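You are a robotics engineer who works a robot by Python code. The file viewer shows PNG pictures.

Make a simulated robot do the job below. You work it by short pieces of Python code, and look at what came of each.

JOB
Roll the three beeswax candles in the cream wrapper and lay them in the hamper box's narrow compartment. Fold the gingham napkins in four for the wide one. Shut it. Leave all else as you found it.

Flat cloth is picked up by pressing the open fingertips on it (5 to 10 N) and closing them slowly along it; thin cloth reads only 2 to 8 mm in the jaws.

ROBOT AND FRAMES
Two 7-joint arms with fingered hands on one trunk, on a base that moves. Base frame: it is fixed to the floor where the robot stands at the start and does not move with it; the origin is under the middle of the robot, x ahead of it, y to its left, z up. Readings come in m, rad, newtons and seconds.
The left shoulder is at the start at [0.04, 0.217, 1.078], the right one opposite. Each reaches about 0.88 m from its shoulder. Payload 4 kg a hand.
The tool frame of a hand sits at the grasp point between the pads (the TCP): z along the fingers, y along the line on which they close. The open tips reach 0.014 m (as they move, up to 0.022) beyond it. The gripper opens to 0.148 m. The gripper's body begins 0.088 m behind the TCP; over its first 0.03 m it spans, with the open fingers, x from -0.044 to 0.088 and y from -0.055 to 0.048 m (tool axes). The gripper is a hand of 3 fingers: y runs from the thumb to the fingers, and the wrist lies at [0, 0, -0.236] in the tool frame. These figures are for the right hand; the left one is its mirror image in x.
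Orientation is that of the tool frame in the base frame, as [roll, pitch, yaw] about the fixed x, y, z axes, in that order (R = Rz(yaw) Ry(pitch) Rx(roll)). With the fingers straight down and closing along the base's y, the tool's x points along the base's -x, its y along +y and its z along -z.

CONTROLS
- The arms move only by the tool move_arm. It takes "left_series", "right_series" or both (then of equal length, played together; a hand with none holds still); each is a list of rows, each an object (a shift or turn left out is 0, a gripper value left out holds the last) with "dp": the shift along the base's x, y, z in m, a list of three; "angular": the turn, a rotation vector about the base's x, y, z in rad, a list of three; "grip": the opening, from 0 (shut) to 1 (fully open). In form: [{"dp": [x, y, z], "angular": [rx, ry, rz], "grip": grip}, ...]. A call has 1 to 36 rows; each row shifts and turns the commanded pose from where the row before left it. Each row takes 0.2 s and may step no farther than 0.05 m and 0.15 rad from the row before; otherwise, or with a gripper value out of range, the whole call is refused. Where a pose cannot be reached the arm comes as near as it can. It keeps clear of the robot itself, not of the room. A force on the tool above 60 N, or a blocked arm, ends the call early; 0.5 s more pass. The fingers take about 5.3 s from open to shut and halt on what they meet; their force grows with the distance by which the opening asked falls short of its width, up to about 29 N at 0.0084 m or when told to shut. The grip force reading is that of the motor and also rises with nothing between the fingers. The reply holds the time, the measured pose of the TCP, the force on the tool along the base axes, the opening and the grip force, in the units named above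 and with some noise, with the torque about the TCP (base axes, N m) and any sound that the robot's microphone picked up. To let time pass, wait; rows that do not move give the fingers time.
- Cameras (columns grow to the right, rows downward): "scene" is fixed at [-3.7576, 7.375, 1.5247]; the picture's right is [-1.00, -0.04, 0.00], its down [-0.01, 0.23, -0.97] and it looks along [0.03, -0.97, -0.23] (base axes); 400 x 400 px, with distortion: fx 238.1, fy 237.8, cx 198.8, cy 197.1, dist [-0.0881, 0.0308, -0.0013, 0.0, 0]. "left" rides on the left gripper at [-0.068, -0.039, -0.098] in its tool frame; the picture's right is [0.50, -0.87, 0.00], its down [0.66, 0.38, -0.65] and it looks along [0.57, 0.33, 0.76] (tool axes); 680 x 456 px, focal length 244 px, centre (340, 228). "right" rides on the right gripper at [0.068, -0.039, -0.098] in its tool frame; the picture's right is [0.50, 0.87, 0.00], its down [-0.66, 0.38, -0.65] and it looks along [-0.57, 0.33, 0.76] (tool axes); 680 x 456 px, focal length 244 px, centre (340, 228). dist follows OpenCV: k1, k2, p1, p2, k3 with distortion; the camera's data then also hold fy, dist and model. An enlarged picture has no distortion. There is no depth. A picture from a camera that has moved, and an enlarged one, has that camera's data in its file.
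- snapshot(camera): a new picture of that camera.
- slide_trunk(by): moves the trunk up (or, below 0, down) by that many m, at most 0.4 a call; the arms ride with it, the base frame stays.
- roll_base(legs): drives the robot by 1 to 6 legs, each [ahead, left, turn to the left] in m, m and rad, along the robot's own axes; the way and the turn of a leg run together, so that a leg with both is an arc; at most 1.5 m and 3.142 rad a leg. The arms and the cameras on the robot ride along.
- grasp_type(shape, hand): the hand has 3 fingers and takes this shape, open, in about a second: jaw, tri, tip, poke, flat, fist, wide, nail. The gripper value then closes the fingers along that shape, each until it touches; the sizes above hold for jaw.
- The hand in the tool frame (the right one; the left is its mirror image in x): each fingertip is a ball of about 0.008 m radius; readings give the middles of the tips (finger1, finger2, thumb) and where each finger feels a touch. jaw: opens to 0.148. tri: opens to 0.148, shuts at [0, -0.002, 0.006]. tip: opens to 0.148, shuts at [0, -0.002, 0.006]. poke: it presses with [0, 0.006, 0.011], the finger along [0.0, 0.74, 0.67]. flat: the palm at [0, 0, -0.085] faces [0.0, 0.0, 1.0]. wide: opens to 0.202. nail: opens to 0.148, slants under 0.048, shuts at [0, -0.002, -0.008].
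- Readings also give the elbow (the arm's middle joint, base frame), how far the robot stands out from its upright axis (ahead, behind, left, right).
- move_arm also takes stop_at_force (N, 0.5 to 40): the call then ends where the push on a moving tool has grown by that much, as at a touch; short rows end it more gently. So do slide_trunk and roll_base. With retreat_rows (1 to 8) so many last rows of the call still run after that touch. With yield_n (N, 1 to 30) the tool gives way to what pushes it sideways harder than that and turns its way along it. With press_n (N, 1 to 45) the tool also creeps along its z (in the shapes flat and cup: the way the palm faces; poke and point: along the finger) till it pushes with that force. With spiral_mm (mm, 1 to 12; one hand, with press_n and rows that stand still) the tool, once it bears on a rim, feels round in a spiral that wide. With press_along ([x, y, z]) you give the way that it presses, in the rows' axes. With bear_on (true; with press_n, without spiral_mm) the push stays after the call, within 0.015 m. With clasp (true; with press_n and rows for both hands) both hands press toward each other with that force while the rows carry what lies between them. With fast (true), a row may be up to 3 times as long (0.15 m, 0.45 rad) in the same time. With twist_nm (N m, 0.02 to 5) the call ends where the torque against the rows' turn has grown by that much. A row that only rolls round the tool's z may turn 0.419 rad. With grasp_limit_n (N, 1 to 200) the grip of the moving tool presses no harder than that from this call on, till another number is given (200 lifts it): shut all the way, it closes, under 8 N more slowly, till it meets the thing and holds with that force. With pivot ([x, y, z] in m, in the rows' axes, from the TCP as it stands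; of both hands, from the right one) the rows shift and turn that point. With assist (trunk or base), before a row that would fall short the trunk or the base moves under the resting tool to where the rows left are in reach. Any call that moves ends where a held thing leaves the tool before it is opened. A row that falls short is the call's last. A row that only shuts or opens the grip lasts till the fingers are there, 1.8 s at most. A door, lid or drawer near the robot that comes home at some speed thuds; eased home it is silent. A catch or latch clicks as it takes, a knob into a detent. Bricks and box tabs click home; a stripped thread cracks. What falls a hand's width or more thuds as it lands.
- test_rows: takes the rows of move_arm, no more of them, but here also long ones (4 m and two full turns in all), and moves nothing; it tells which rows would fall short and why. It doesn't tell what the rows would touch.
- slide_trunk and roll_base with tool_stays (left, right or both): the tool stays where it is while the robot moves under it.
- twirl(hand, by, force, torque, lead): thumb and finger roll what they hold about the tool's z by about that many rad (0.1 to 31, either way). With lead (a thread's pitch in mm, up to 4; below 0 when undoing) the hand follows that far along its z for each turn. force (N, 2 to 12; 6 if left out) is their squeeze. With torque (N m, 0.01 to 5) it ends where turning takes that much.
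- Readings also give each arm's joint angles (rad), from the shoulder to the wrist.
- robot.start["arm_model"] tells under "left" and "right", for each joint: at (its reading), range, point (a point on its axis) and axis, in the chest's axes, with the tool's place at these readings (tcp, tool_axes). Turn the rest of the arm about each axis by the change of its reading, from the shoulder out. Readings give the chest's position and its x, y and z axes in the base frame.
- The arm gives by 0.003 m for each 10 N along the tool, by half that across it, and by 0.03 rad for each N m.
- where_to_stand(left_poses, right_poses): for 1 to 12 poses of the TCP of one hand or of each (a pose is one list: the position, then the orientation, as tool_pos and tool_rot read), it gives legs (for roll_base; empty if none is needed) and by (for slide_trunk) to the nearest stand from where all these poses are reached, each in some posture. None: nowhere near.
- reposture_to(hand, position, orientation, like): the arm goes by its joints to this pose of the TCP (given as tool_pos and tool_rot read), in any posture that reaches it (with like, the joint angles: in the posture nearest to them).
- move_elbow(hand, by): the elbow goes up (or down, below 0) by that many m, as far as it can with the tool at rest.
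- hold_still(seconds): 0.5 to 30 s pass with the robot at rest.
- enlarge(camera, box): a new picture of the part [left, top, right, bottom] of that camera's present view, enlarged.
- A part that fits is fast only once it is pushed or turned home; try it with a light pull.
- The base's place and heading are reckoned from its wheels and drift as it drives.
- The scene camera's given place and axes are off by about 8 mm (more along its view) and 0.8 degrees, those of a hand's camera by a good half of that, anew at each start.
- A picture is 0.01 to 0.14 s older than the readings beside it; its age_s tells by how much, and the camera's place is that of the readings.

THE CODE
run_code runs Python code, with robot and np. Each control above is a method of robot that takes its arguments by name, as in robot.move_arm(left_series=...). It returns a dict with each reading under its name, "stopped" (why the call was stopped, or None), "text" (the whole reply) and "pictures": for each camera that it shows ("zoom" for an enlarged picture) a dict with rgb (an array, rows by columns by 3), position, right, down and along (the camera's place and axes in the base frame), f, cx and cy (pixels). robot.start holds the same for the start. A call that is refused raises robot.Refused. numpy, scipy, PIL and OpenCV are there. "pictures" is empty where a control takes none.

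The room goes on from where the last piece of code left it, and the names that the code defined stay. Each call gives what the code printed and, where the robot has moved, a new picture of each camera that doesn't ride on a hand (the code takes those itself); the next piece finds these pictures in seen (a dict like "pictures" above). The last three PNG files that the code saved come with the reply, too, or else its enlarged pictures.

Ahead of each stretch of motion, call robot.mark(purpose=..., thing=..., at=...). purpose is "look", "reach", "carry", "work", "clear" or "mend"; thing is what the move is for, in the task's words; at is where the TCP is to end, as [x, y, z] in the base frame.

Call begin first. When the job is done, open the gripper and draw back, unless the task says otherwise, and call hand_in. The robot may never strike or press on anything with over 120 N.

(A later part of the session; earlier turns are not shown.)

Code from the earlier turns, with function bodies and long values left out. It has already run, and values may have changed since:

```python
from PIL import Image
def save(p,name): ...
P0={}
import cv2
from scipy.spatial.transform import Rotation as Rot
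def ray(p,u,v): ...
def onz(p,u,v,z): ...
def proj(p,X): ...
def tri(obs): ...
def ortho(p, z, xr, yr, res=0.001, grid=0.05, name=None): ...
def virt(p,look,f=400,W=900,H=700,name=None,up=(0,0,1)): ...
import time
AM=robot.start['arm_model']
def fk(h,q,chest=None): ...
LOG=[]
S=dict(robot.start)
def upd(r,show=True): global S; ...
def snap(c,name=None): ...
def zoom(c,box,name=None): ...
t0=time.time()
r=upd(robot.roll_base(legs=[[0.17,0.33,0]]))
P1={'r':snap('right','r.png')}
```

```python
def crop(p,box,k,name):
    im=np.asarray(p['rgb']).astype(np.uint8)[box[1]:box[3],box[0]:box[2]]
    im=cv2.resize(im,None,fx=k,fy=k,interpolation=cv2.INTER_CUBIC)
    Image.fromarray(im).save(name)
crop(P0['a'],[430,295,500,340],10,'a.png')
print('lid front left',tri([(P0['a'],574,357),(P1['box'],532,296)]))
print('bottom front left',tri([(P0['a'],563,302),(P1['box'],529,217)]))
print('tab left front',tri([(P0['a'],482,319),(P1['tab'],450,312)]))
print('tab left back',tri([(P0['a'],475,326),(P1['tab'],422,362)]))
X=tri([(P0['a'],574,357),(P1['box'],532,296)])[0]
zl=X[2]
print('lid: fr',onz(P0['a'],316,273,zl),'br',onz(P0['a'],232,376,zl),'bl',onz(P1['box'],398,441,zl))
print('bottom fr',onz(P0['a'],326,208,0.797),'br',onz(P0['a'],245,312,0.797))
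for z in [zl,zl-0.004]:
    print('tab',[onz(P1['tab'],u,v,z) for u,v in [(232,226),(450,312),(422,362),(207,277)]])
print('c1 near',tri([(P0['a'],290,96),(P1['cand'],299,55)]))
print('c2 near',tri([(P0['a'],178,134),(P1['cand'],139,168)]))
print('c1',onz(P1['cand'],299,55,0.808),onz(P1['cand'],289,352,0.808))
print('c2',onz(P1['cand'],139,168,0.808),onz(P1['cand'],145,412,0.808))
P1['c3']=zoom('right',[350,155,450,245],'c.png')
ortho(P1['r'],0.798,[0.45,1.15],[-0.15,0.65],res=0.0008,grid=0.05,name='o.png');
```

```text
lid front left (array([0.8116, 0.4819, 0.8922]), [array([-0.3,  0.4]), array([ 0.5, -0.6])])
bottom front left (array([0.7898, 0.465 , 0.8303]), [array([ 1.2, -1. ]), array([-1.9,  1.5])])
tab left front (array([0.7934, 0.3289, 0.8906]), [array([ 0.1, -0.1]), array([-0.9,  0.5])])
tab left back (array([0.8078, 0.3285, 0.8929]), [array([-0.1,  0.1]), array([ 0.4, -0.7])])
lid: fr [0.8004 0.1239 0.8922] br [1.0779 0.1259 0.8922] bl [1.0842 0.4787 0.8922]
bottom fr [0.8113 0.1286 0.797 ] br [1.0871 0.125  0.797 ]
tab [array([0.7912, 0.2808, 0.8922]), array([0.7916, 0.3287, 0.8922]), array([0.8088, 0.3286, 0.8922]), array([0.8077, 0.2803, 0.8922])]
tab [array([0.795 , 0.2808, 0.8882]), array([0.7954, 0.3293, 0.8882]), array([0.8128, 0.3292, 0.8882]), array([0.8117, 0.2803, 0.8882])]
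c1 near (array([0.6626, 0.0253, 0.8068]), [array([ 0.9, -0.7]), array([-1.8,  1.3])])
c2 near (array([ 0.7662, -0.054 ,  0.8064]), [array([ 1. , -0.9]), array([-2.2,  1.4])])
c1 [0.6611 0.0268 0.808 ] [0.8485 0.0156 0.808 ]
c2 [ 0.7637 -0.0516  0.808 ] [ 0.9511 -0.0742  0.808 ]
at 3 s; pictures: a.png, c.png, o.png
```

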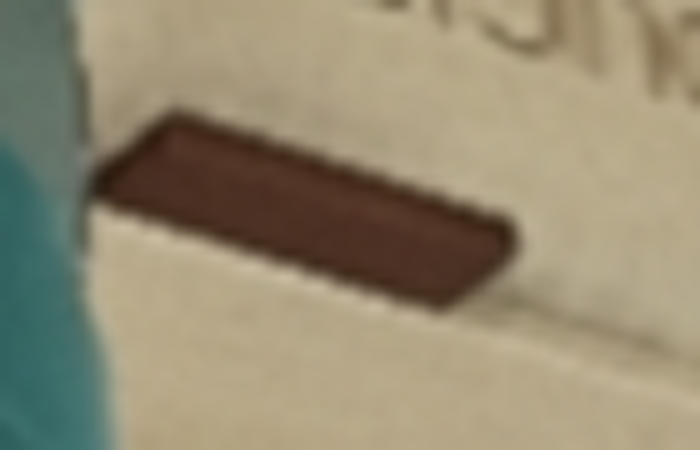

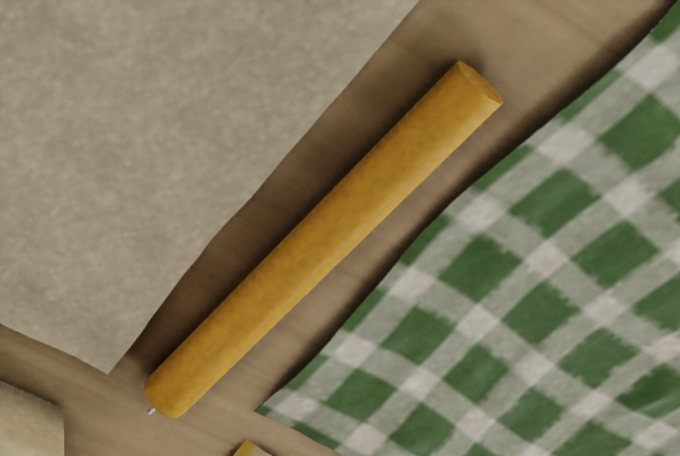

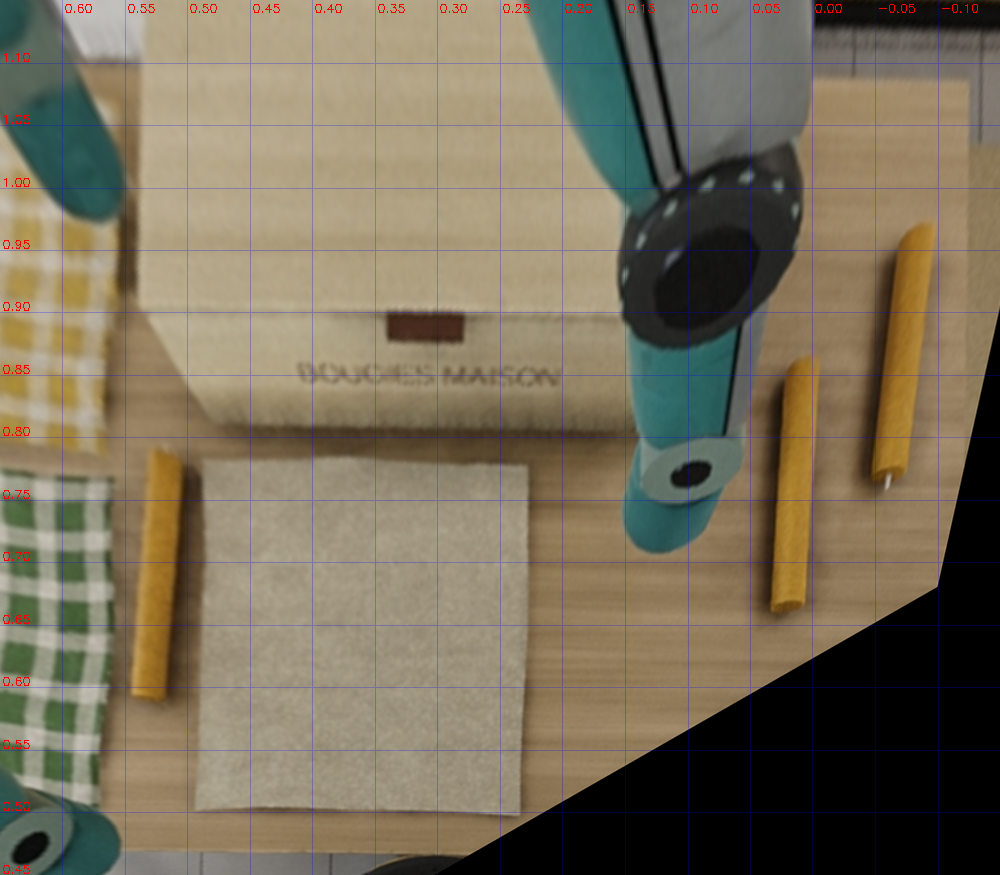

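```python
from scipy.spatial.transform import Slerp
from scipy.interpolate import PchipInterpolator
D0=np.diag([-1.,1,-1])
def Rx(a):return Rot.from_euler('x',a,degrees=True).as_matrix()
def Ry(a):return Rot.from_euler('y',a,degrees=True).as_matrix()
def Rz(a):return Rot.from_euler('z',a,degrees=True).as_matrix()
def Rd(yaw): return Rz(yaw)@D0
def cur(h): return np.array(S[h+'_tool_pos']),Rot.from_euler('xyz',S[h+'_tool_rot']).as_matrix(),float(np.clip(S[h+'_width']/0.148,0,1))
def rpy(R): return list(Rot.from_matrix(R).as_euler('xyz'))
def dense(start,wps,n=40):
    # smooth curve through waypoints (pos,R,grip); returns fine samples
    P=[np.array(start[0],float)];Rs=[start[1]];G=[start[2]]
    for w in wps:
        P.append(np.array(w[0],float) if w[0] is not None else P[-1]);Rs.append(w[1] if len(w)>1 and w[1] is not None else Rs[-1]);G.append(w[2] if len(w)>2 and w[2] is not None else G[-1])
    return np.array(P),Rs,np.array(G)
def plan(starts,wpss,v=0.035,w=0.12,gv=0.037,ease=2.0,nmin=1,seg_rows=None):
    # starts/wpss: dict by hand, same number of waypoints; returns dict hand -> list of (pos,R,grip)
    D={h:dense(starts[h],wpss[h]) for h in wpss}
    K=len(next(iter(wpss.values())))
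    vv=np.broadcast_to(v,(K,));ww=np.broadcast_to(w,(K,))
    T=np.zeros(K)
    for h,(P,Rs,G) in D.items():
        for k in range(K):
            T[k]=max(T[k],np.linalg.norm(P[k+1]-P[k])/vv[k],np.linalg.norm(Rot.from_matrix(Rs[k+1]@Rs[k].T).as_rotvec())/ww[k],abs(G[k+1]-G[k])/gv if gv else 0,0.3)
    if seg_rows is not None: T=np.maximum(T,seg_rows)
    t=np.r_[0,np.cumsum(T)]
    N=max(nmin,int(np.ceil(t[-1]+ease)))
    while True:
        i=np.arange(N)+0.5
        sp=np.minimum(1,np.minimum(i,N-i)/max(ease,1e-6)) if ease else np.ones(N)
        s=np.r_[0,np.cumsum(sp)];s=np.clip(s/s[-1]*t[-1],0,t[-1])
        out={};ok=True
        for h,(P,Rs,G) in D.items():
            pp=PchipInterpolator(t,P)(s) if K>1 else P[0]+np.outer(s/t[-1],P[1]-P[0])
            rr=Slerp(t,Rot.from_matrix(np.array(Rs)))(s).as_matrix()
            gg=np.interp(s,t,G)
            out[h]=list(zip(pp,rr,gg))
            for k in range(N):
                if np.linalg.norm(pp[k+1]-pp[k])>0.0495 or np.linalg.norm(Rot.from_matrix(rr[k+1]@rr[k].T).as_rotvec())>0.148: ok=False
        if ok: return out
        N+=1
def torows(tr,grip=True):
    rows=[]
    for a,b in zip(tr[:-1],tr[1:]):
        d={'dp':[float(x) for x in b[0]-a[0]],'angular':[float(x) for x in Rot.from_matrix(b[1]@a[1].T).as_rotvec()]}
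        if grip: d['grip']=float(np.clip(b[2],0,1))
        rows.append(d)
    return rows
def mkrows(wpss,starts=None,**kw):
    starts=starts or {h:cur(h) for h in wpss}
    tr=plan(starts,wpss,**kw)
    return {h+'_series':torows(tr[h],grip=any(len(w)>2 and w[2] is not None for w in wpss[h])) for h in wpss}
def test(wpss,**kw):
    rows=mkrows(wpss,**kw)
    n=len(next(iter(rows.values())))
    if n>36:
        kw2=dict(kw);starts={h:cur(h) for h in wpss};tr=plan(starts,wpss,**kw)
        idx=np.unique(np.linspace(0,n,36).round().astype(int))
        rows={h+'_series':torows([tr[h][i] for i in idx],grip=False) for h in wpss}
    r=robot.test_rows(**rows);print('rows',n,r['text'])
    return r
def go(wpss,opts={},hold=0,show=True,**kw):
    rows=mkrows(wpss,**kw)
    for k in rows: rows[k]=rows[k]+[{'dp':[0,0,0]}]*hold
    n=len(next(iter(rows.values())))
    nc=int(np.ceil(n/36));per=int(np.ceil(n/nc))
    for i in range(0,n,per):
        r=robot.move_arm(**{k:v[i:i+per] for k,v in rows.items()},**opts)
        upd(r,show=False);LOG.append({k:v for k,v in r.items() if k!='pictures'})
        if r['stopped']: break
    if show:
        print('rows',n);upd(r)
        for h in wpss:
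            P,Rs,G=dense(cur(h),wpss[h]);c=cur(h)
            print('   err',h,c[0]-P[-1],np.round(np.degrees(np.linalg.norm(Rot.from_matrix(c[1]@Rs[-1].T).as_rotvec())),2),'q',np.round(S[h+'_joint angles'],2))
        extra=[l for l in r['text'].split('\n') if not any(l.startswith(x) for x in ('clock','left_','right_','trunk travel','robot x','stands out','chest'))]
        if extra: print('   ',extra)
    return r
robot.mark(purpose='reach',thing='hamper box lid',at=[0.49,0.535,1.12])
r=upd(robot.roll_base(legs=[[0,0,0.6]]))
print(S['robot x, y, heading'],S['chest position'])
P2={'r':snap('right','r.png')}
ortho(P2['r'],0.798,[0.4,1.2],[-0.2,1.25],res=0.0013,grid=0.1,name='o.png')
Rh=Ry(-60)@Rd(30);gh=0.55
def tipT(i,g,h='right'):
    r=0.008+0.074*g;sg=1 if h=='right' else -1
    return [np.array([sg*r*0.866,r*0.5,0.006]),np.array([-sg*r*0.866,r*0.5,0.006]),np.array([0,-r,0.006])][i]
pre=np.array([0.755,0.305,0.872])-Rh@tipT(0,gh)
hook=np.array([0.799,0.305,0.872])-Rh@tipT(0,gh)
print(pre,hook)
Hg=np.array([1.084,0.305,0.886])
def lidpt(th,r,n): 
    a=np.radians(th);return Hg+r*np.array([-np.cos(a),0,np.sin(a)])+n*np.array([np.sin(a),0,np.cos(a)])
wp=[(pre,Rh,gh),(hook,Rh)]
for th in range(10,101,10):
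    R=Ry(-60-th*0.3)@Rd(30)
    wp.append((lidpt(th,0.283-0.03*th/100,-0.008)-R@tipT(0,gh),R))
test({'right':wp});
```

```text
t=5.1 stopped: None
  left [0.2361 0.706  1.0982] [-3.133 -0.002 -2.539] F [ 0.2  0.2 -0.2] w 0.1478 g 0.1
  right [0.489  0.5384 1.1203] [-3.14  -0.002 -2.54 ] F [-0.2  0.6  0.4] w 0.1478 g 0.1
[0.1682, 0.3261, 0.598] [0.1704, 0.3319, 1.0773]
[0.7742 0.305  0.9172] [0.8182 0.305  0.9172]
rows 29 right hand would fall short: row 8, 9, 10, 11 (row 8: joint 4 at its end (1 is at the shoulder); short by 0.023 m and 0.052 rad; another posture of the arm reaches the last pose; with assist the robot looks for a place from which the rows are in reach)
right fingertips at the last pose, as now bent (base frame): [[1.12, 0.303, 1.104], [1.12, 0.374, 1.227], [1.12, 0.232, 1.227]]
at 5 s; pictures: scene, r.png, o.png
```

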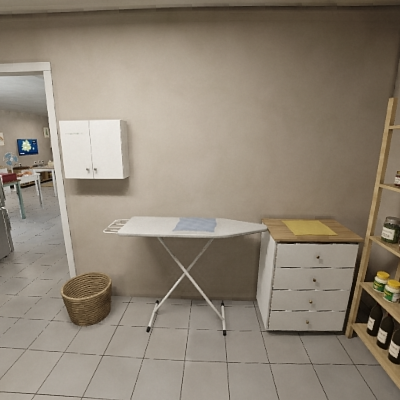

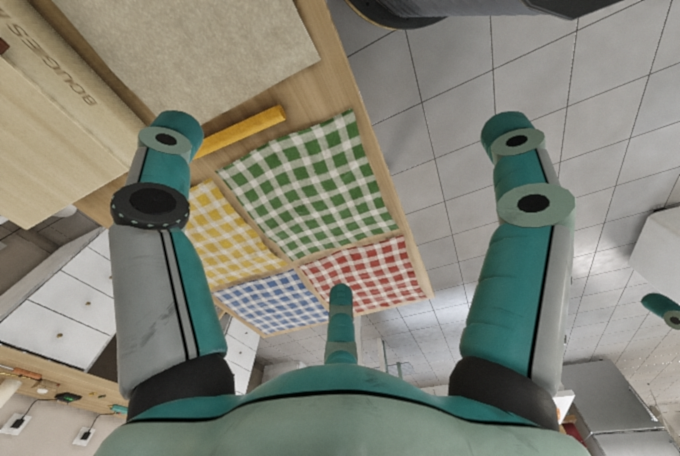

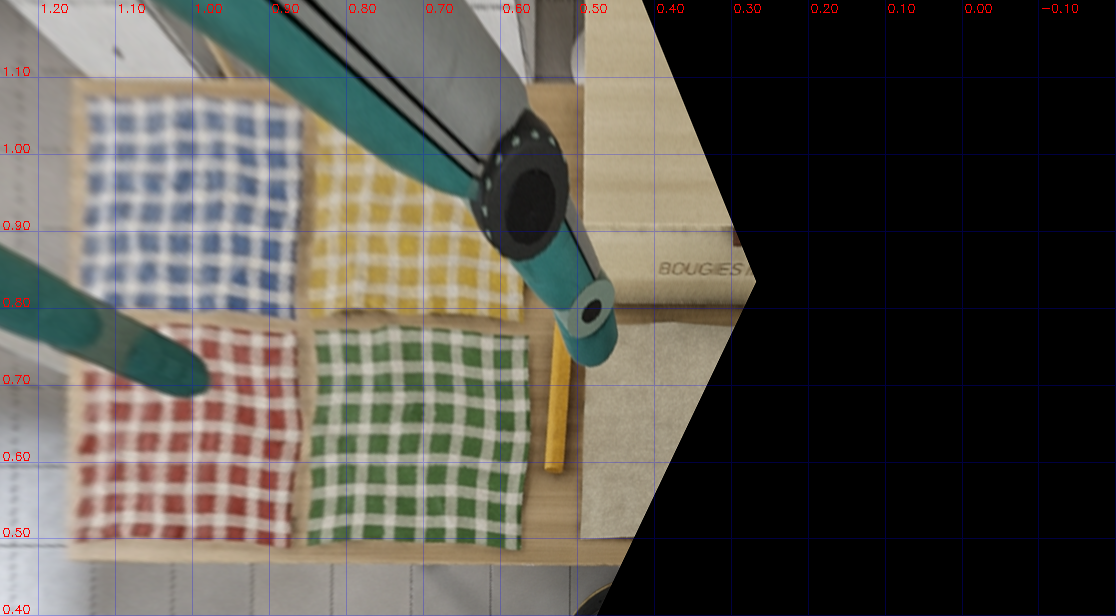

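```python
q=np.array(S['right_joint angles'])
for q4 in [0.035,0.5,1,1.5,2,2.3,2.513]:
    q[3]=q4;pos,Rm,pts=fk('right',q);print(q4,np.linalg.norm(pts[5]-pts[1]))
def chestT(): return np.array(S['chest position']),np.array(S['chest axes']).T
def shoulder(h):
    c,Rc=chestT();return c+Rc@np.array(AM[h]['point'][1])
print(shoulder('right'),shoulder('left'))
def lidpath(p0,p1,yaw=0,y=0.305):
    R0=Rz(yaw)@Ry(-p0)@Rd(30)
    wp=[(np.array([0.765,y,0.872])-R0@tipT(0,gh),R0,gh),(np.array([0.799,y,0.872])-R0@tipT(0,gh),R0)]
    for th in range(10,101,10):
        R=Rz(yaw)@Ry(-p0-(p1-p0)*th/100)@Rd(30)
        wp.append((lidpt(th,0.283-0.03*th/100,-0.008)-R@tipT(0,gh),R))
    return wp
for p0,yaw in [(45,0),(50,-15),(60,-20),(55,-10)]:
    wp=lidpath(p0,90,yaw)
    print(p0,yaw,[round(np.linalg.norm(w[0]-0.236*w[1][:,2]-shoulder('right')),3) for w in wp])
    test({'right':wp})
```

```text
0.035 0.6439110733298467
0.5 0.6382146085581761
1 0.5945638455637456
1.5 0.5149090041077992
2 0.404759791143685
2.3 0.3274368450159346
2.513 0.26916629638728
[0.3234 0.1725 1.0783] [0.0786 0.5298 1.078 ]
45 0 [np.float64(0.333), np.float64(0.364), np.float64(0.359), np.float64(0.364), np.float64(0.379), np.float64(0.4), np.float64(0.426), np.float64(0.454), np.float64(0.485), np.float64(0.516), np.float64(0.548), np.float64(0.58)]
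rows 29 right hand would fall short: row 29 (row 29: joint 3, 5 at its end (1 is at the shoulder); short by 0.01 m and 0.035 rad; another posture of the arm reaches the last pose; with assist the robot looks for a place from which the rows are in reach)
right fingertips at the last pose, as now bent (base frame): [[1.12, 0.303, 1.104], [1.12, 0.374, 1.227], [1.12, 0.232, 1.227]]
50 -15 [np.float64(0.34), np.float64(0.37), np.float64(0.368), np.float64(0.376), np.float64(0.393), np.float64(0.416), np.float64(0.444), np.float64(0.474), np.float64(0.506), np.float64(0.539), np.float64(0.572), np.float64(0.605)]
rows 29 every row is in reach
right fingertips at the last pose, as now bent (base frame): [[1.12, 0.303, 1.104], [1.138, 0.372, 1.227], [1.102, 0.235, 1.227]]
60 -20 [np.float64(0.334), np.float64(0.362), np.float64(0.361), np.float64(0.37), np.float64(0.389), np.float64(0.414), np.float64(0.444), np.float64(0.477), np.float64(0.512), np.float64(0.548), np.float64(0.583), np.float64(0.618)]
rows 29 every row is in reach
right fingertips at the last pose, as now bent (base frame): [[1.12, 0.303, 1.104], [1.144, 0.37, 1.227], [1.096, 0.237, 1.227]]
55 -10 [np.float64(0.319), np.float64(0.349), np.float64(0.347), np.float64(0.355), np.float64(0.372), np.float64(0.397), np.float64(0.426), np.float64(0.458), np.float64(0.492), np.float64(0.526), np.float64(0.561), np.float64(0.595)]
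rows 29 right hand would fall short: row 14 (row 14: joint 3, 5 at its end (1 is at the shoulder); short by 0.011 m and 0.017 rad; another posture of the arm reaches the last pose; with assist the robot looks for a place from which the rows are in reach)
right fingertips at the last pose, as now bent (base frame): [[1.12, 0.303, 1.104], [1.132, 0.373, 1.227], [1.108, 0.233, 1.227]]
at 5 s; pictures: scene
```

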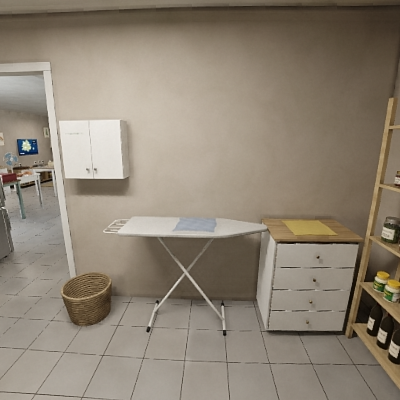

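```python
wp=lidpath(55,88,-20)
r=test({'right':wp})
if 'every row is in reach' in r['text']:
    R0=wp[0][1]
    pre=np.array([0.765,0.305,0.872])-R0@tipT(0,gh)
    robot.mark(purpose='reach',thing='hamper box lid tab',at=list(map(float,pre)))
    go({'right':[(pre+np.array([-0.05,0.03,0.04]),R0,gh+0.05),(pre,R0,gh)]},v=0.04,w=0.13)
    print(S['right_fingertips'],S['right_elbow'])
    P3={'r':snap('right','r.png')}
    virt(P3['r'],[0.81,0.305,0.89],f=420,name='v.png')
    print(proj(P3['r'],[[0.792,0.281,0.891],[0.792,0.329,0.891],[0.809,0.329,0.891],[0.809,0.281,0.891]]))
```

```text
rows 29 every row is in reach
right fingertips at the last pose, as now bent (base frame): [[1.119, 0.304, 1.104], [1.147, 0.369, 1.227], [1.099, 0.235, 1.227]]
rows 15
t=9.4 stopped: None
  left [0.2368 0.7052 1.0984] [-3.135 -0.003 -2.539] F [0.6 0.7 0.4] w 0.1478 g 0.0
  right [0.7862 0.2954 0.916 ] [-2.522  0.787 -2.697] F [0.5 2.1 0.8] w 0.0809 g 0.1
   err right [-0.0004 -0.0017  0.0007] 0.32 q [ 2.14  0.69 -2.44  2.27 -2.87  2.06  2.85]
    ["right joints allow a turn about the tool's z of: [0.175, -5.934]"]
[[0.0419, 0.0243, 0.0061], [-0.0424, 0.0241, 0.0057], [-0.0006, -0.0493, 0.006]] [0.661, 0.139, 1.217]
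(array([[350.7018, 167.3917],
       [401.7427, 231.7341],
       [387.7026, 229.3146],
       [341.0716, 171.8347]]), array([0.1309, 0.1435, 0.1596, 0.1471]))
at 9 s; pictures: scene, r.png, v.png
```

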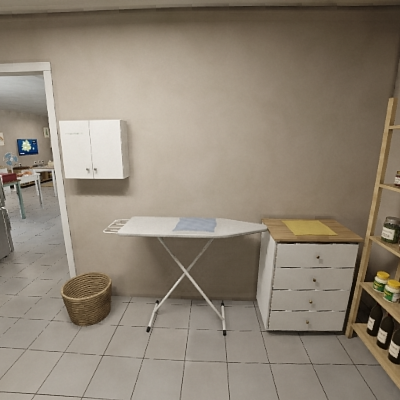

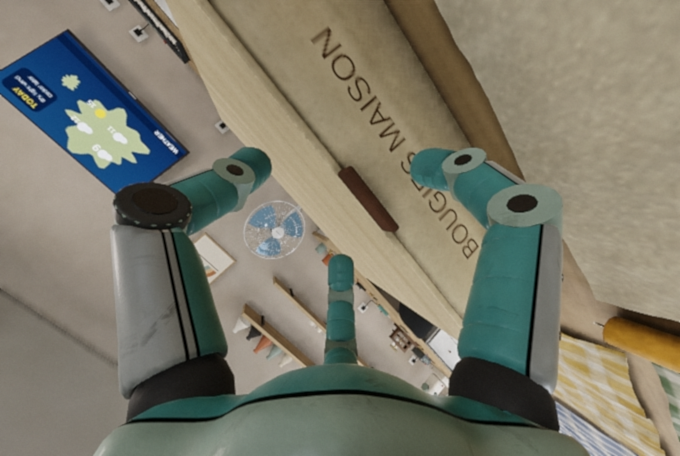

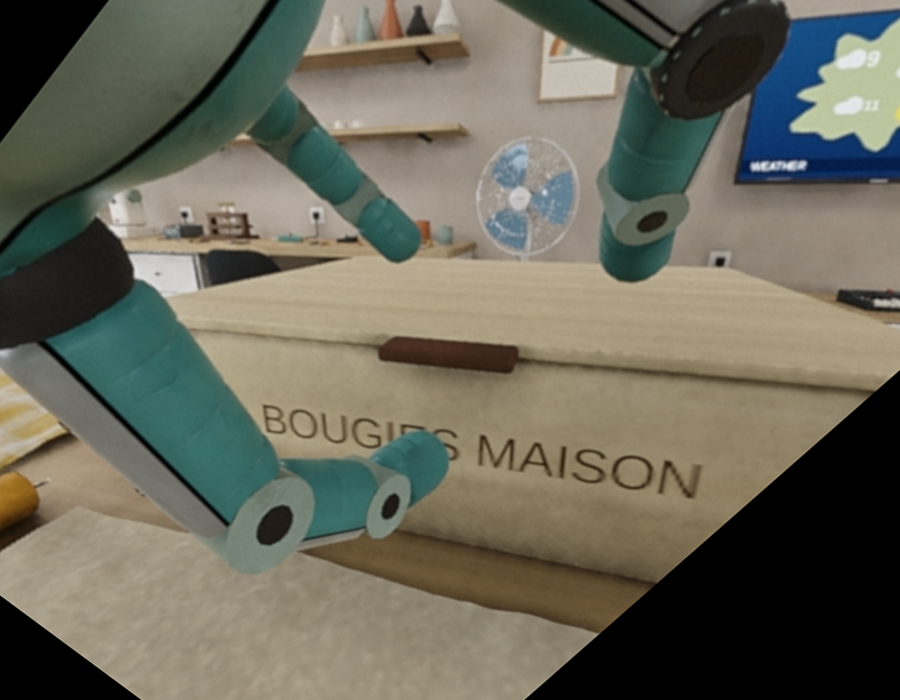

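```python
P3['tab']=zoom('right',[320,135,480,242],'a.png')
p=P3['tab']
im=np.ascontiguousarray(p['rgb'].copy())
pts=[[0.792,0.281,0.891],[0.792,0.329,0.891],[0.809,0.329,0.891],[0.809,0.281,0.891],[0.792,0.281,0.886],[0.792,0.329,0.886]]
c=cur('right');tip=c[0]+c[1]@np.array(S['right_fingertips'][0])
uv,d=proj(p,pts+[tip]);print(uv,d,tip)
for u in uv: cv2.circle(im,(int(u[0]),int(u[1])),3,(255,0,0),-1)
cv2.circle(im,(int(uv[-1][0]),int(uv[-1][1])),int(p['f']*0.008/d[-1]),(255,255,0),1)
Image.fromarray(im).save('b.png')
```

```text
[[130.4781 138.3397]
 [347.381  411.7685]
 [287.7163 401.4864]
 [ 89.5537 157.2204]
 [158.0508 113.0766]
 [371.2985 387.1159]
 [457.4024 152.1013]] [0.1309 0.1435 0.1596 0.1471 0.1318 0.1443 0.1138] [0.7647 0.3032 0.8729]
at 9 s; pictures: a.png, b.png
```

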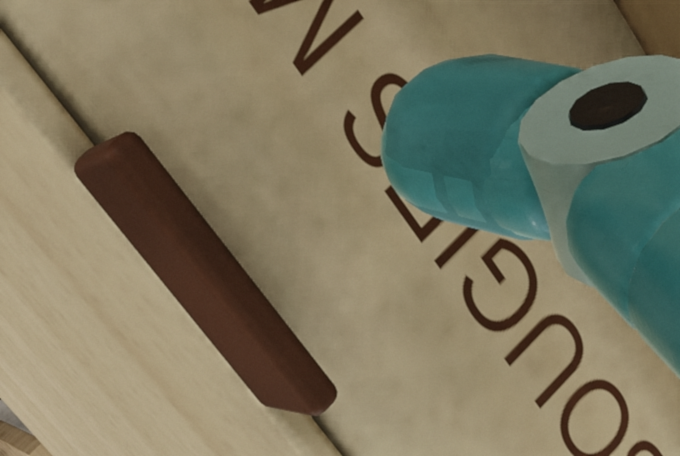

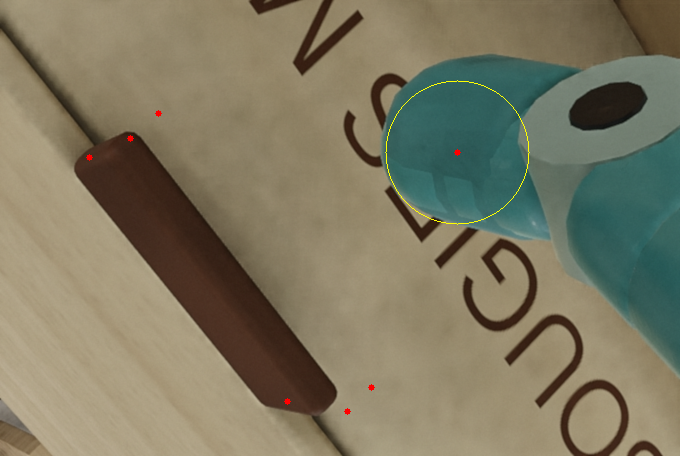

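```python
print(tri([(P3['tab'],318,415),(P1['tab'],448,315)]))
print(tri([(P3['tab'],265,405),(P1['tab'],422,362)]))
print(tri([(P3['tab'],74,168),(P1['tab'],207,277)]))
print('M',tri([(P3['tab'],301,74),(P1['tab'],240,175)]))
Hg=np.array([1.084,0.305,0.890])
def lidwp(th,r=None,n=-0.008):
    R=Rz(-20)@Ry(-55-33*th/100)@Rd(30)
    r=r if r is not None else 0.285-0.03*th/100
    return (lidpt(th,r,n)-R@tipT(0,gh),R)
robot.mark(purpose='work',thing='hamper box lid',at=list(map(float,lidwp(10)[0])))
R0=lidwp(0)[1]
go({'right':[(np.array([0.797,0.305,0.876])-R0@tipT(0,gh),R0),lidwp(1,0.286),lidwp(9,0.284)]},v=0.01,opts=dict(stop_at_force=9))
print(S['right_fingertips'],[l for l in LOG[-1]['text'].split('\n') if 'touch' in l])
P4={'r':snap('right')}
virt(P4['r'],[0.83,0.305,0.91],f=420,name='v.png');
```

```text
(array([0.7921, 0.3275, 0.8939]), [array([8.8, 3.3]), array([-6.1,  1.5])])
(array([0.8079, 0.3274, 0.894 ]), [array([7.1, 3.1]), array([-5.6,  1. ])])
(array([0.8048, 0.2803, 0.8951]), [array([0.1, 0. ]), array([-0.3, -0.2])])
M (array([0.7938, 0.284 , 0.8691]), [array([-44.9, -21.8]), array([31.7, -2.8])])
rows 11
t=13.5 stopped: None
  left [0.2369 0.7051 1.0984] [-3.135 -0.003 -2.539] F [0.8 0.6 0. ] w 0.1478 g 0.1
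  right [0.8221 0.2977 0.9715] [-2.47   0.827 -2.669] F [-0.1  1.9 -1. ] w 0.0811 g 0.2
   err right [ 0.0004 -0.0002  0.0005] 0.3 q [ 2.23  0.72 -2.41  2.17 -2.84  2.06  2.68]
    ["right joints allow a turn about the tool's z of: [0.349, -5.76]"]
[[0.0419, 0.0243, 0.0061], [-0.0424, 0.0241, 0.0057], [-0.0006, -0.0493, 0.006]] ['right_touch: [[0.0363, 0.0209, 0.0029], -, -]']
at 14 s; pictures: scene, v.png
```

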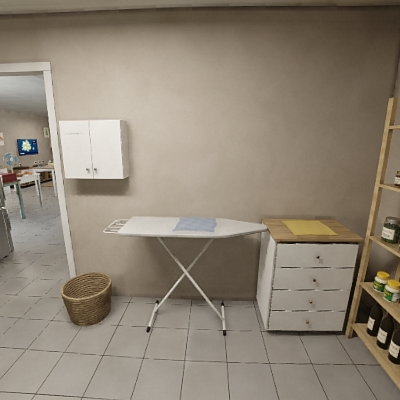

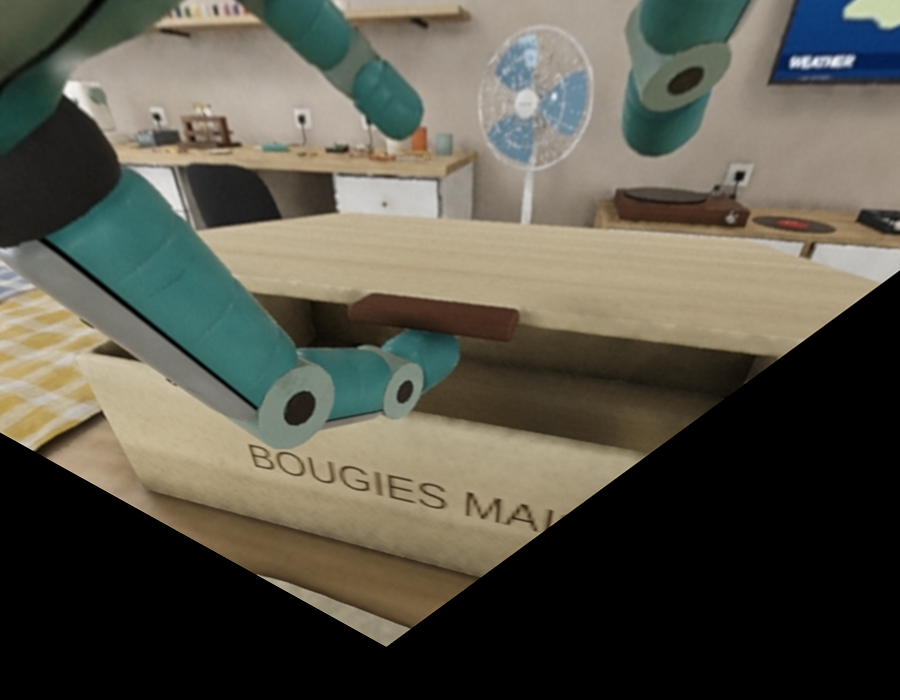

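```python
wp=[lidwp(th) for th in (20,30,40,50,60,70,80,86)]
r=test({'right':wp},v=0.025)
robot.mark(purpose='work',thing='hamper box lid',at=list(map(float,wp[-1][0])))
go({'right':wp},v=0.025)
print([l for l in LOG[-1]['text'].split('\n') if 'touch' in l])
P5={'r':snap('right','r.png')}
virt(P5['r'],[1.08,0.305,1.1],f=300,name='v.png');
```

```text
rows 17 every row is in reach
right fingertips at the last pose, as now bent (base frame): [[1.058, 0.305, 1.148], [1.08, 0.341, 1.221], [1.052, 0.262, 1.221]]
rows 17
t=17.5 stopped: None
  left [0.2367 0.705  1.0985] [-3.135 -0.003 -2.539] F [0.3 0.8 0.4] w 0.1478 g 0.1
  right [1.0581 0.3056 1.1974] [-1.805  1.035 -2.122] F [0.9 2.  1. ] w 0.0809 g 0.1
   err right [0.0005 0.0005 0.0003] 0.18 q [ 2.2   0.58 -2.36  1.16 -2.86  1.51  2.28]
    ["right joints allow a turn about the tool's z of: [0.698, -5.411]"]
[]
at 18 s; pictures: scene, r.png, v.png
```

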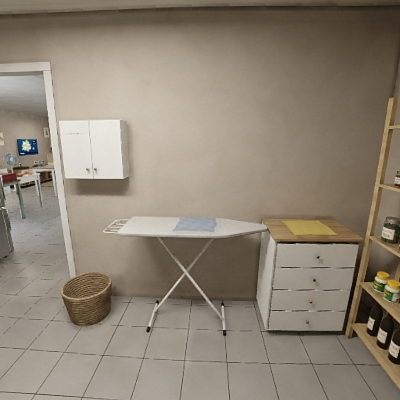

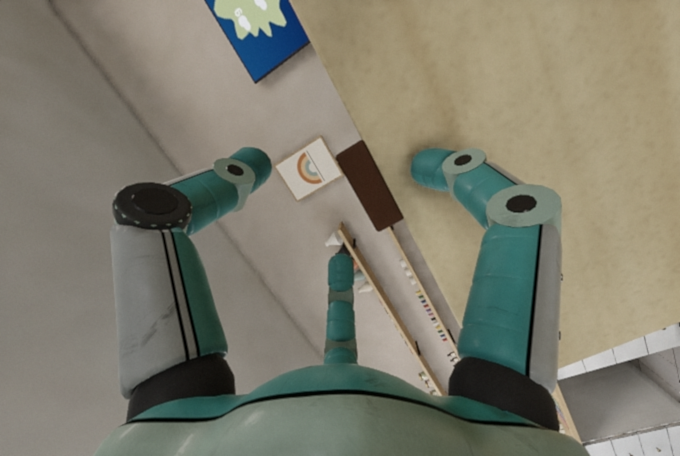

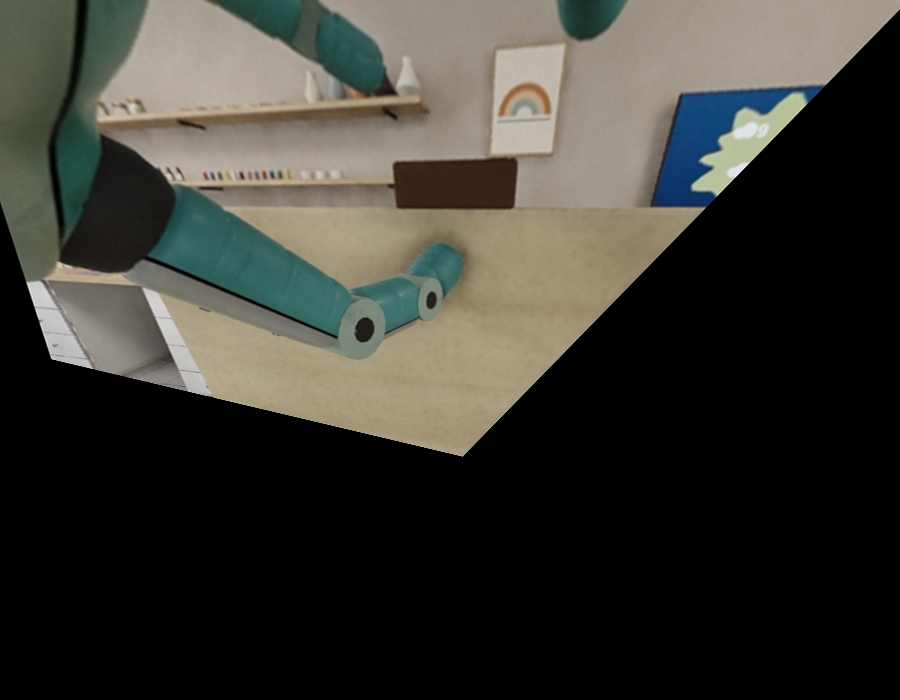

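```python
wp=[lidwp(th) for th in (93,100)]
robot.mark(purpose='work',thing='hamper box lid',at=list(map(float,wp[-1][0])))
go({'right':wp},v=0.008,opts=dict(stop_at_force=3))
print([l for l in LOG[-1]['text'].split('\n') if 'touch' in l])
P6={'r':snap('right','r.png')}
virt(P6['r'],[1.13,0.305,1.1],f=300,name='v.png');
r=robot.enlarge(camera='scene',box=[10,135,70,195]);save(r['pictures']['zoom'],'s.png')
```

```text
rows 10
t=21.0 stopped: None
  left [0.2369 0.7051 1.0984] [-3.135 -0.003 -2.539] F [0.3 0.7 0.3] w 0.1478 g 0.0
  right [1.1166 0.3066 1.1904] [-1.642  1.047 -1.979] F [0.7 1.8 1. ] w 0.0813 g 0.0
   err right [ 0.0002  0.0001 -0.001 ] 0.16 q [ 2.    0.5  -2.28  0.79 -2.87  1.26  2.31]
    ["right joints allow a turn about the tool's z of: [0.698, -5.411]"]
[]
at 21 s; pictures: scene, r.png, v.png, s.png
```

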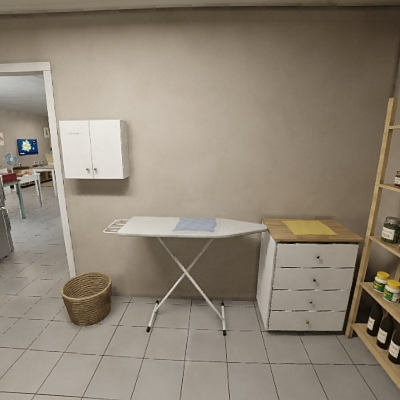

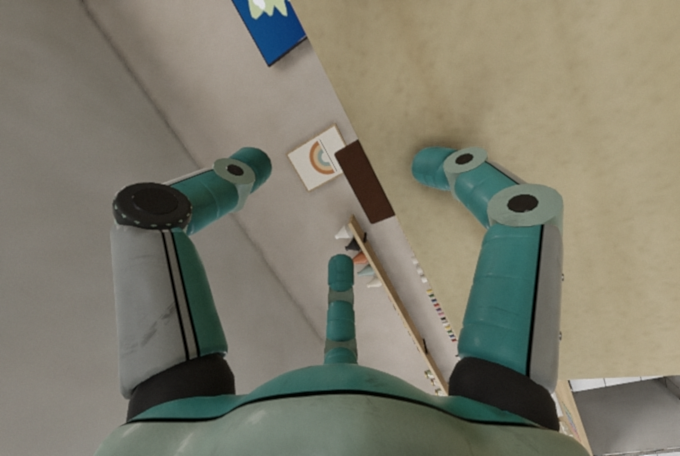

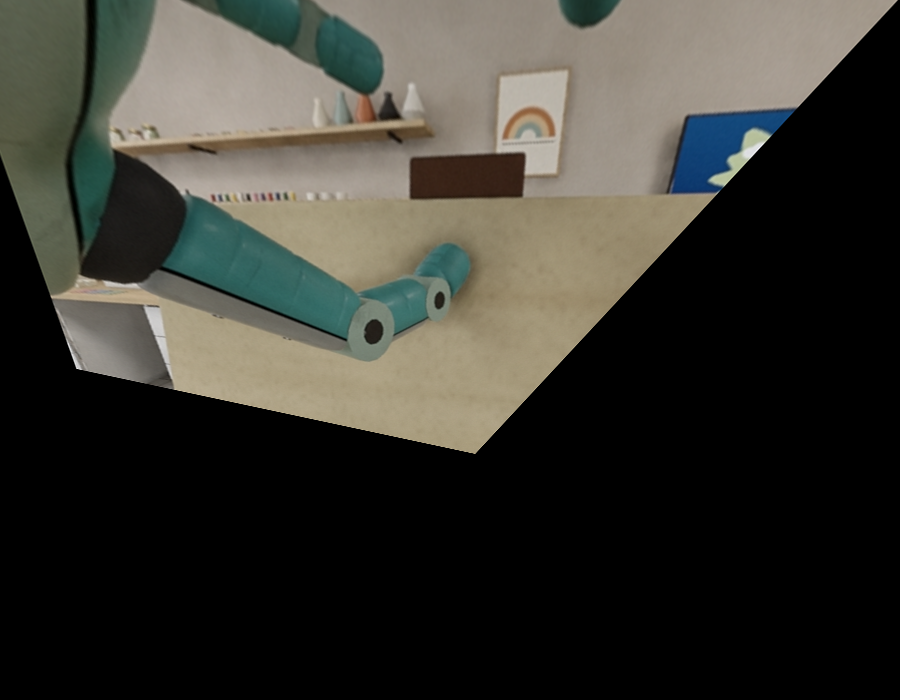

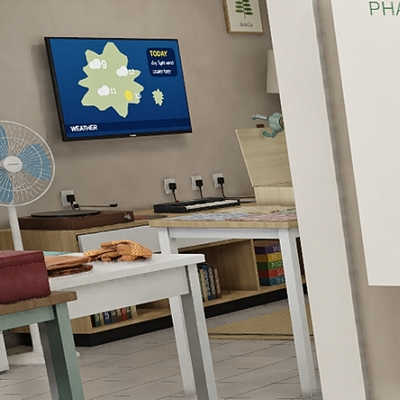

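```python
c=cur('right')
for yaw in (0,10):
    wp=[(c[0]+[-0.07,-0.005,-0.01],Rz(-20)@Ry(-75)@Rd(30),0.55),([0.85,0.16,1.10],Ry(-25)@Rd(yaw),0.55),([0.775,0.06,1.02],Rd(yaw),0.55)]
    r=test({'right':wp+[([0.755,0.021,0.81],Rd(-3.4),0.4)]},v=0.04)
```

```text
rows 21 every row is in reach
right fingertips at the last pose, as now bent (base frame): [[0.714, 0.047, 0.804], [0.797, 0.042, 0.805], [0.751, -0.029, 0.805]]
rows 21 every row is in reach
right fingertips at the last pose, as now bent (base frame): [[0.714, 0.047, 0.804], [0.798, 0.042, 0.805], [0.752, -0.029, 0.805]]
at 21 s; pictures: scene
```

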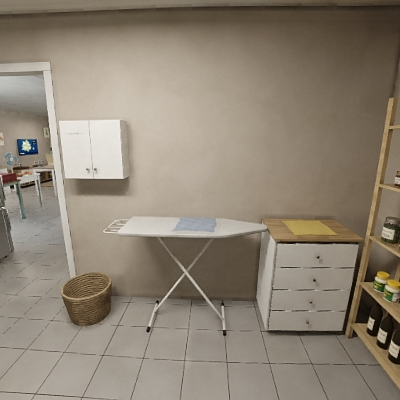

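```python
robot.mark(purpose='reach',thing='beeswax candle',at=[0.775,0.08,1.04])
wp=[(c[0]+[-0.07,-0.005,-0.01],Rz(-20)@Ry(-75)@Rd(30),0.55),([0.86,0.18,1.11],Ry(-25)@Rd(5),0.55),([0.78,0.08,1.04],Rd(0),0.55)]
go({'right':wp},v=0.04)
P7={'r':snap('right','r.png')}
virt(P7['r'],[0.95,0.3,0.85],f=420,name='v.png');
ortho(P7['r'],0.89,[0.7,1.2],[0.0,0.6],res=0.0007,grid=0.05,name='o.png');
```

```text
rows 16
t=25.5 stopped: None
  left [0.2375 0.7042 1.0987] [-3.135 -0.003 -2.539] F [0.2 0.4 0.2] w 0.1478 g 0.1
  right [0.7795 0.0798 1.0407] [-3.14   0.    -3.138] F [-0.6  0.4  0.4] w 0.0813 g 0.0
   err right [-0.0005 -0.0002  0.0007] 0.23 q [ 2.68  1.33 -2.27  1.56 -2.39  2.57  1.31]
    ["right joints allow a turn about the tool's z of: [1.92, -4.363]"]
at 25 s; pictures: scene, r.png, v.png, o.png
```

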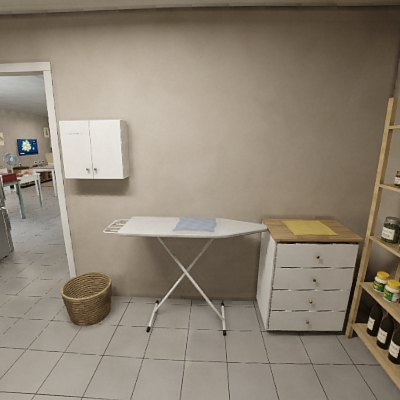

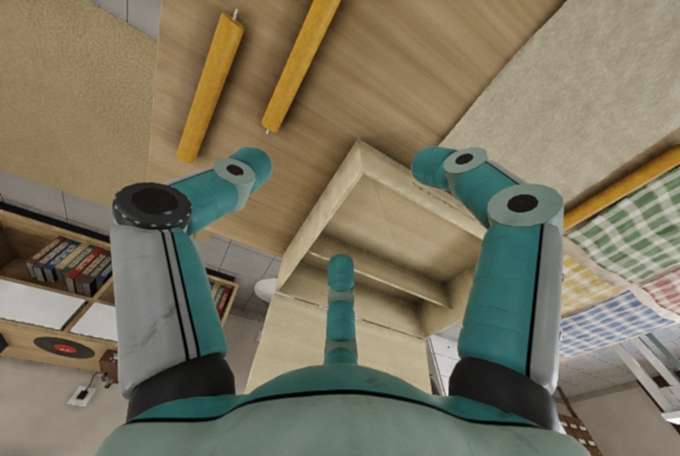

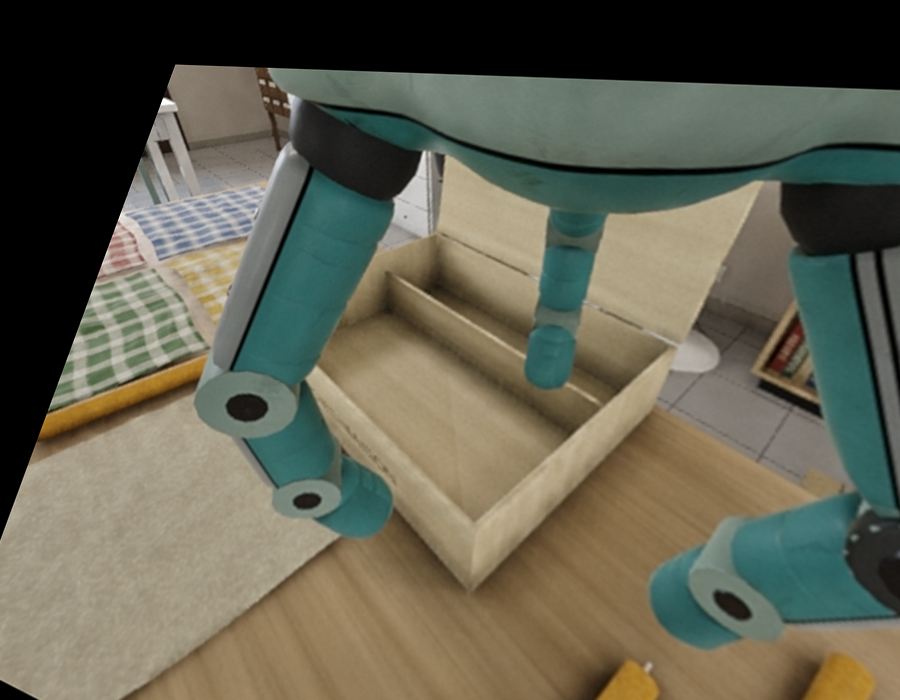

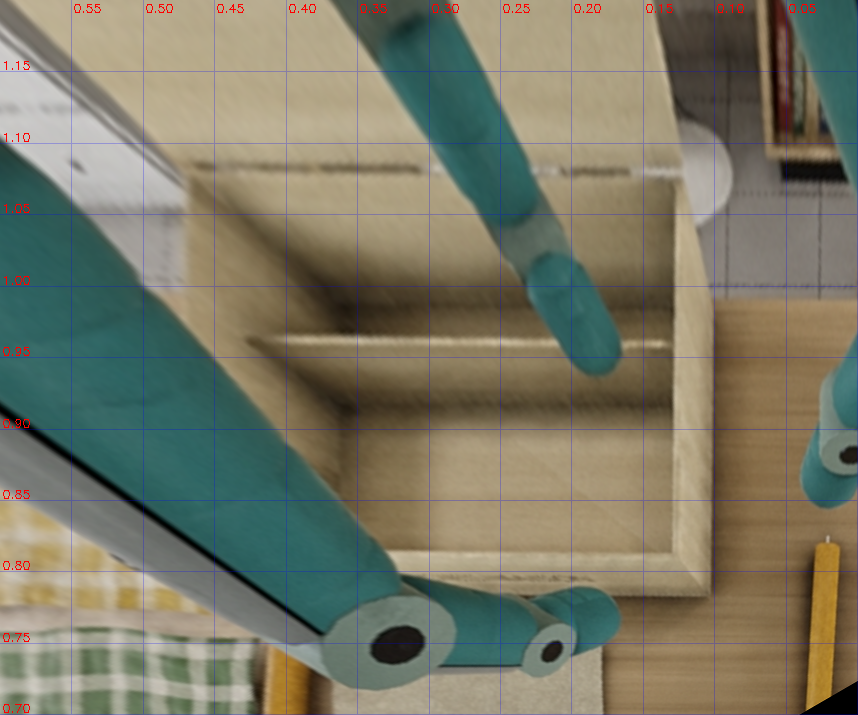

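```python
P7['cand']=zoom('right',[150,0,380,170],'a.png')
P7['box']=zoom('right',[260,125,500,350],'b.png')
robot.mark(purpose='reach',thing='beeswax candle',at=[0.755,0.021,0.90])
go({'right':[([0.755,0.026,0.90],Rd(-3.4),0.42)]},v=0.035)
P8={'r':snap('right')}
ortho(P8['r'],0.812,[0.62,1.0],[-0.15,0.2],res=0.0004,grid=0.02,name='o.png');
print(S['right_fingertips'])
```

```text
rows 7
t=27.3 stopped: None
  left [0.2375 0.704  1.0987] [-3.136 -0.004 -2.54 ] F [0.4 0.2 0.3] w 0.1478 g 0.0
  right [0.7549 0.0254 0.9001] [3.142 0.004 3.084] F [0.4 0.7 0.2] w 0.0619 g 0.0
   err right [-0.0001 -0.0006  0.0001] 0.25 q [ 2.34  1.68 -2.06  1.78 -2.47  2.36  1.47]
    ["right joints allow a turn about the tool's z of: [1.571, -4.538]"]
[[0.0335, 0.0191, 0.0063], [-0.0342, 0.0195, 0.0052], [-0.0007, -0.0387, 0.0064]]
at 27 s; pictures: scene, a.png, b.png, o.png
```

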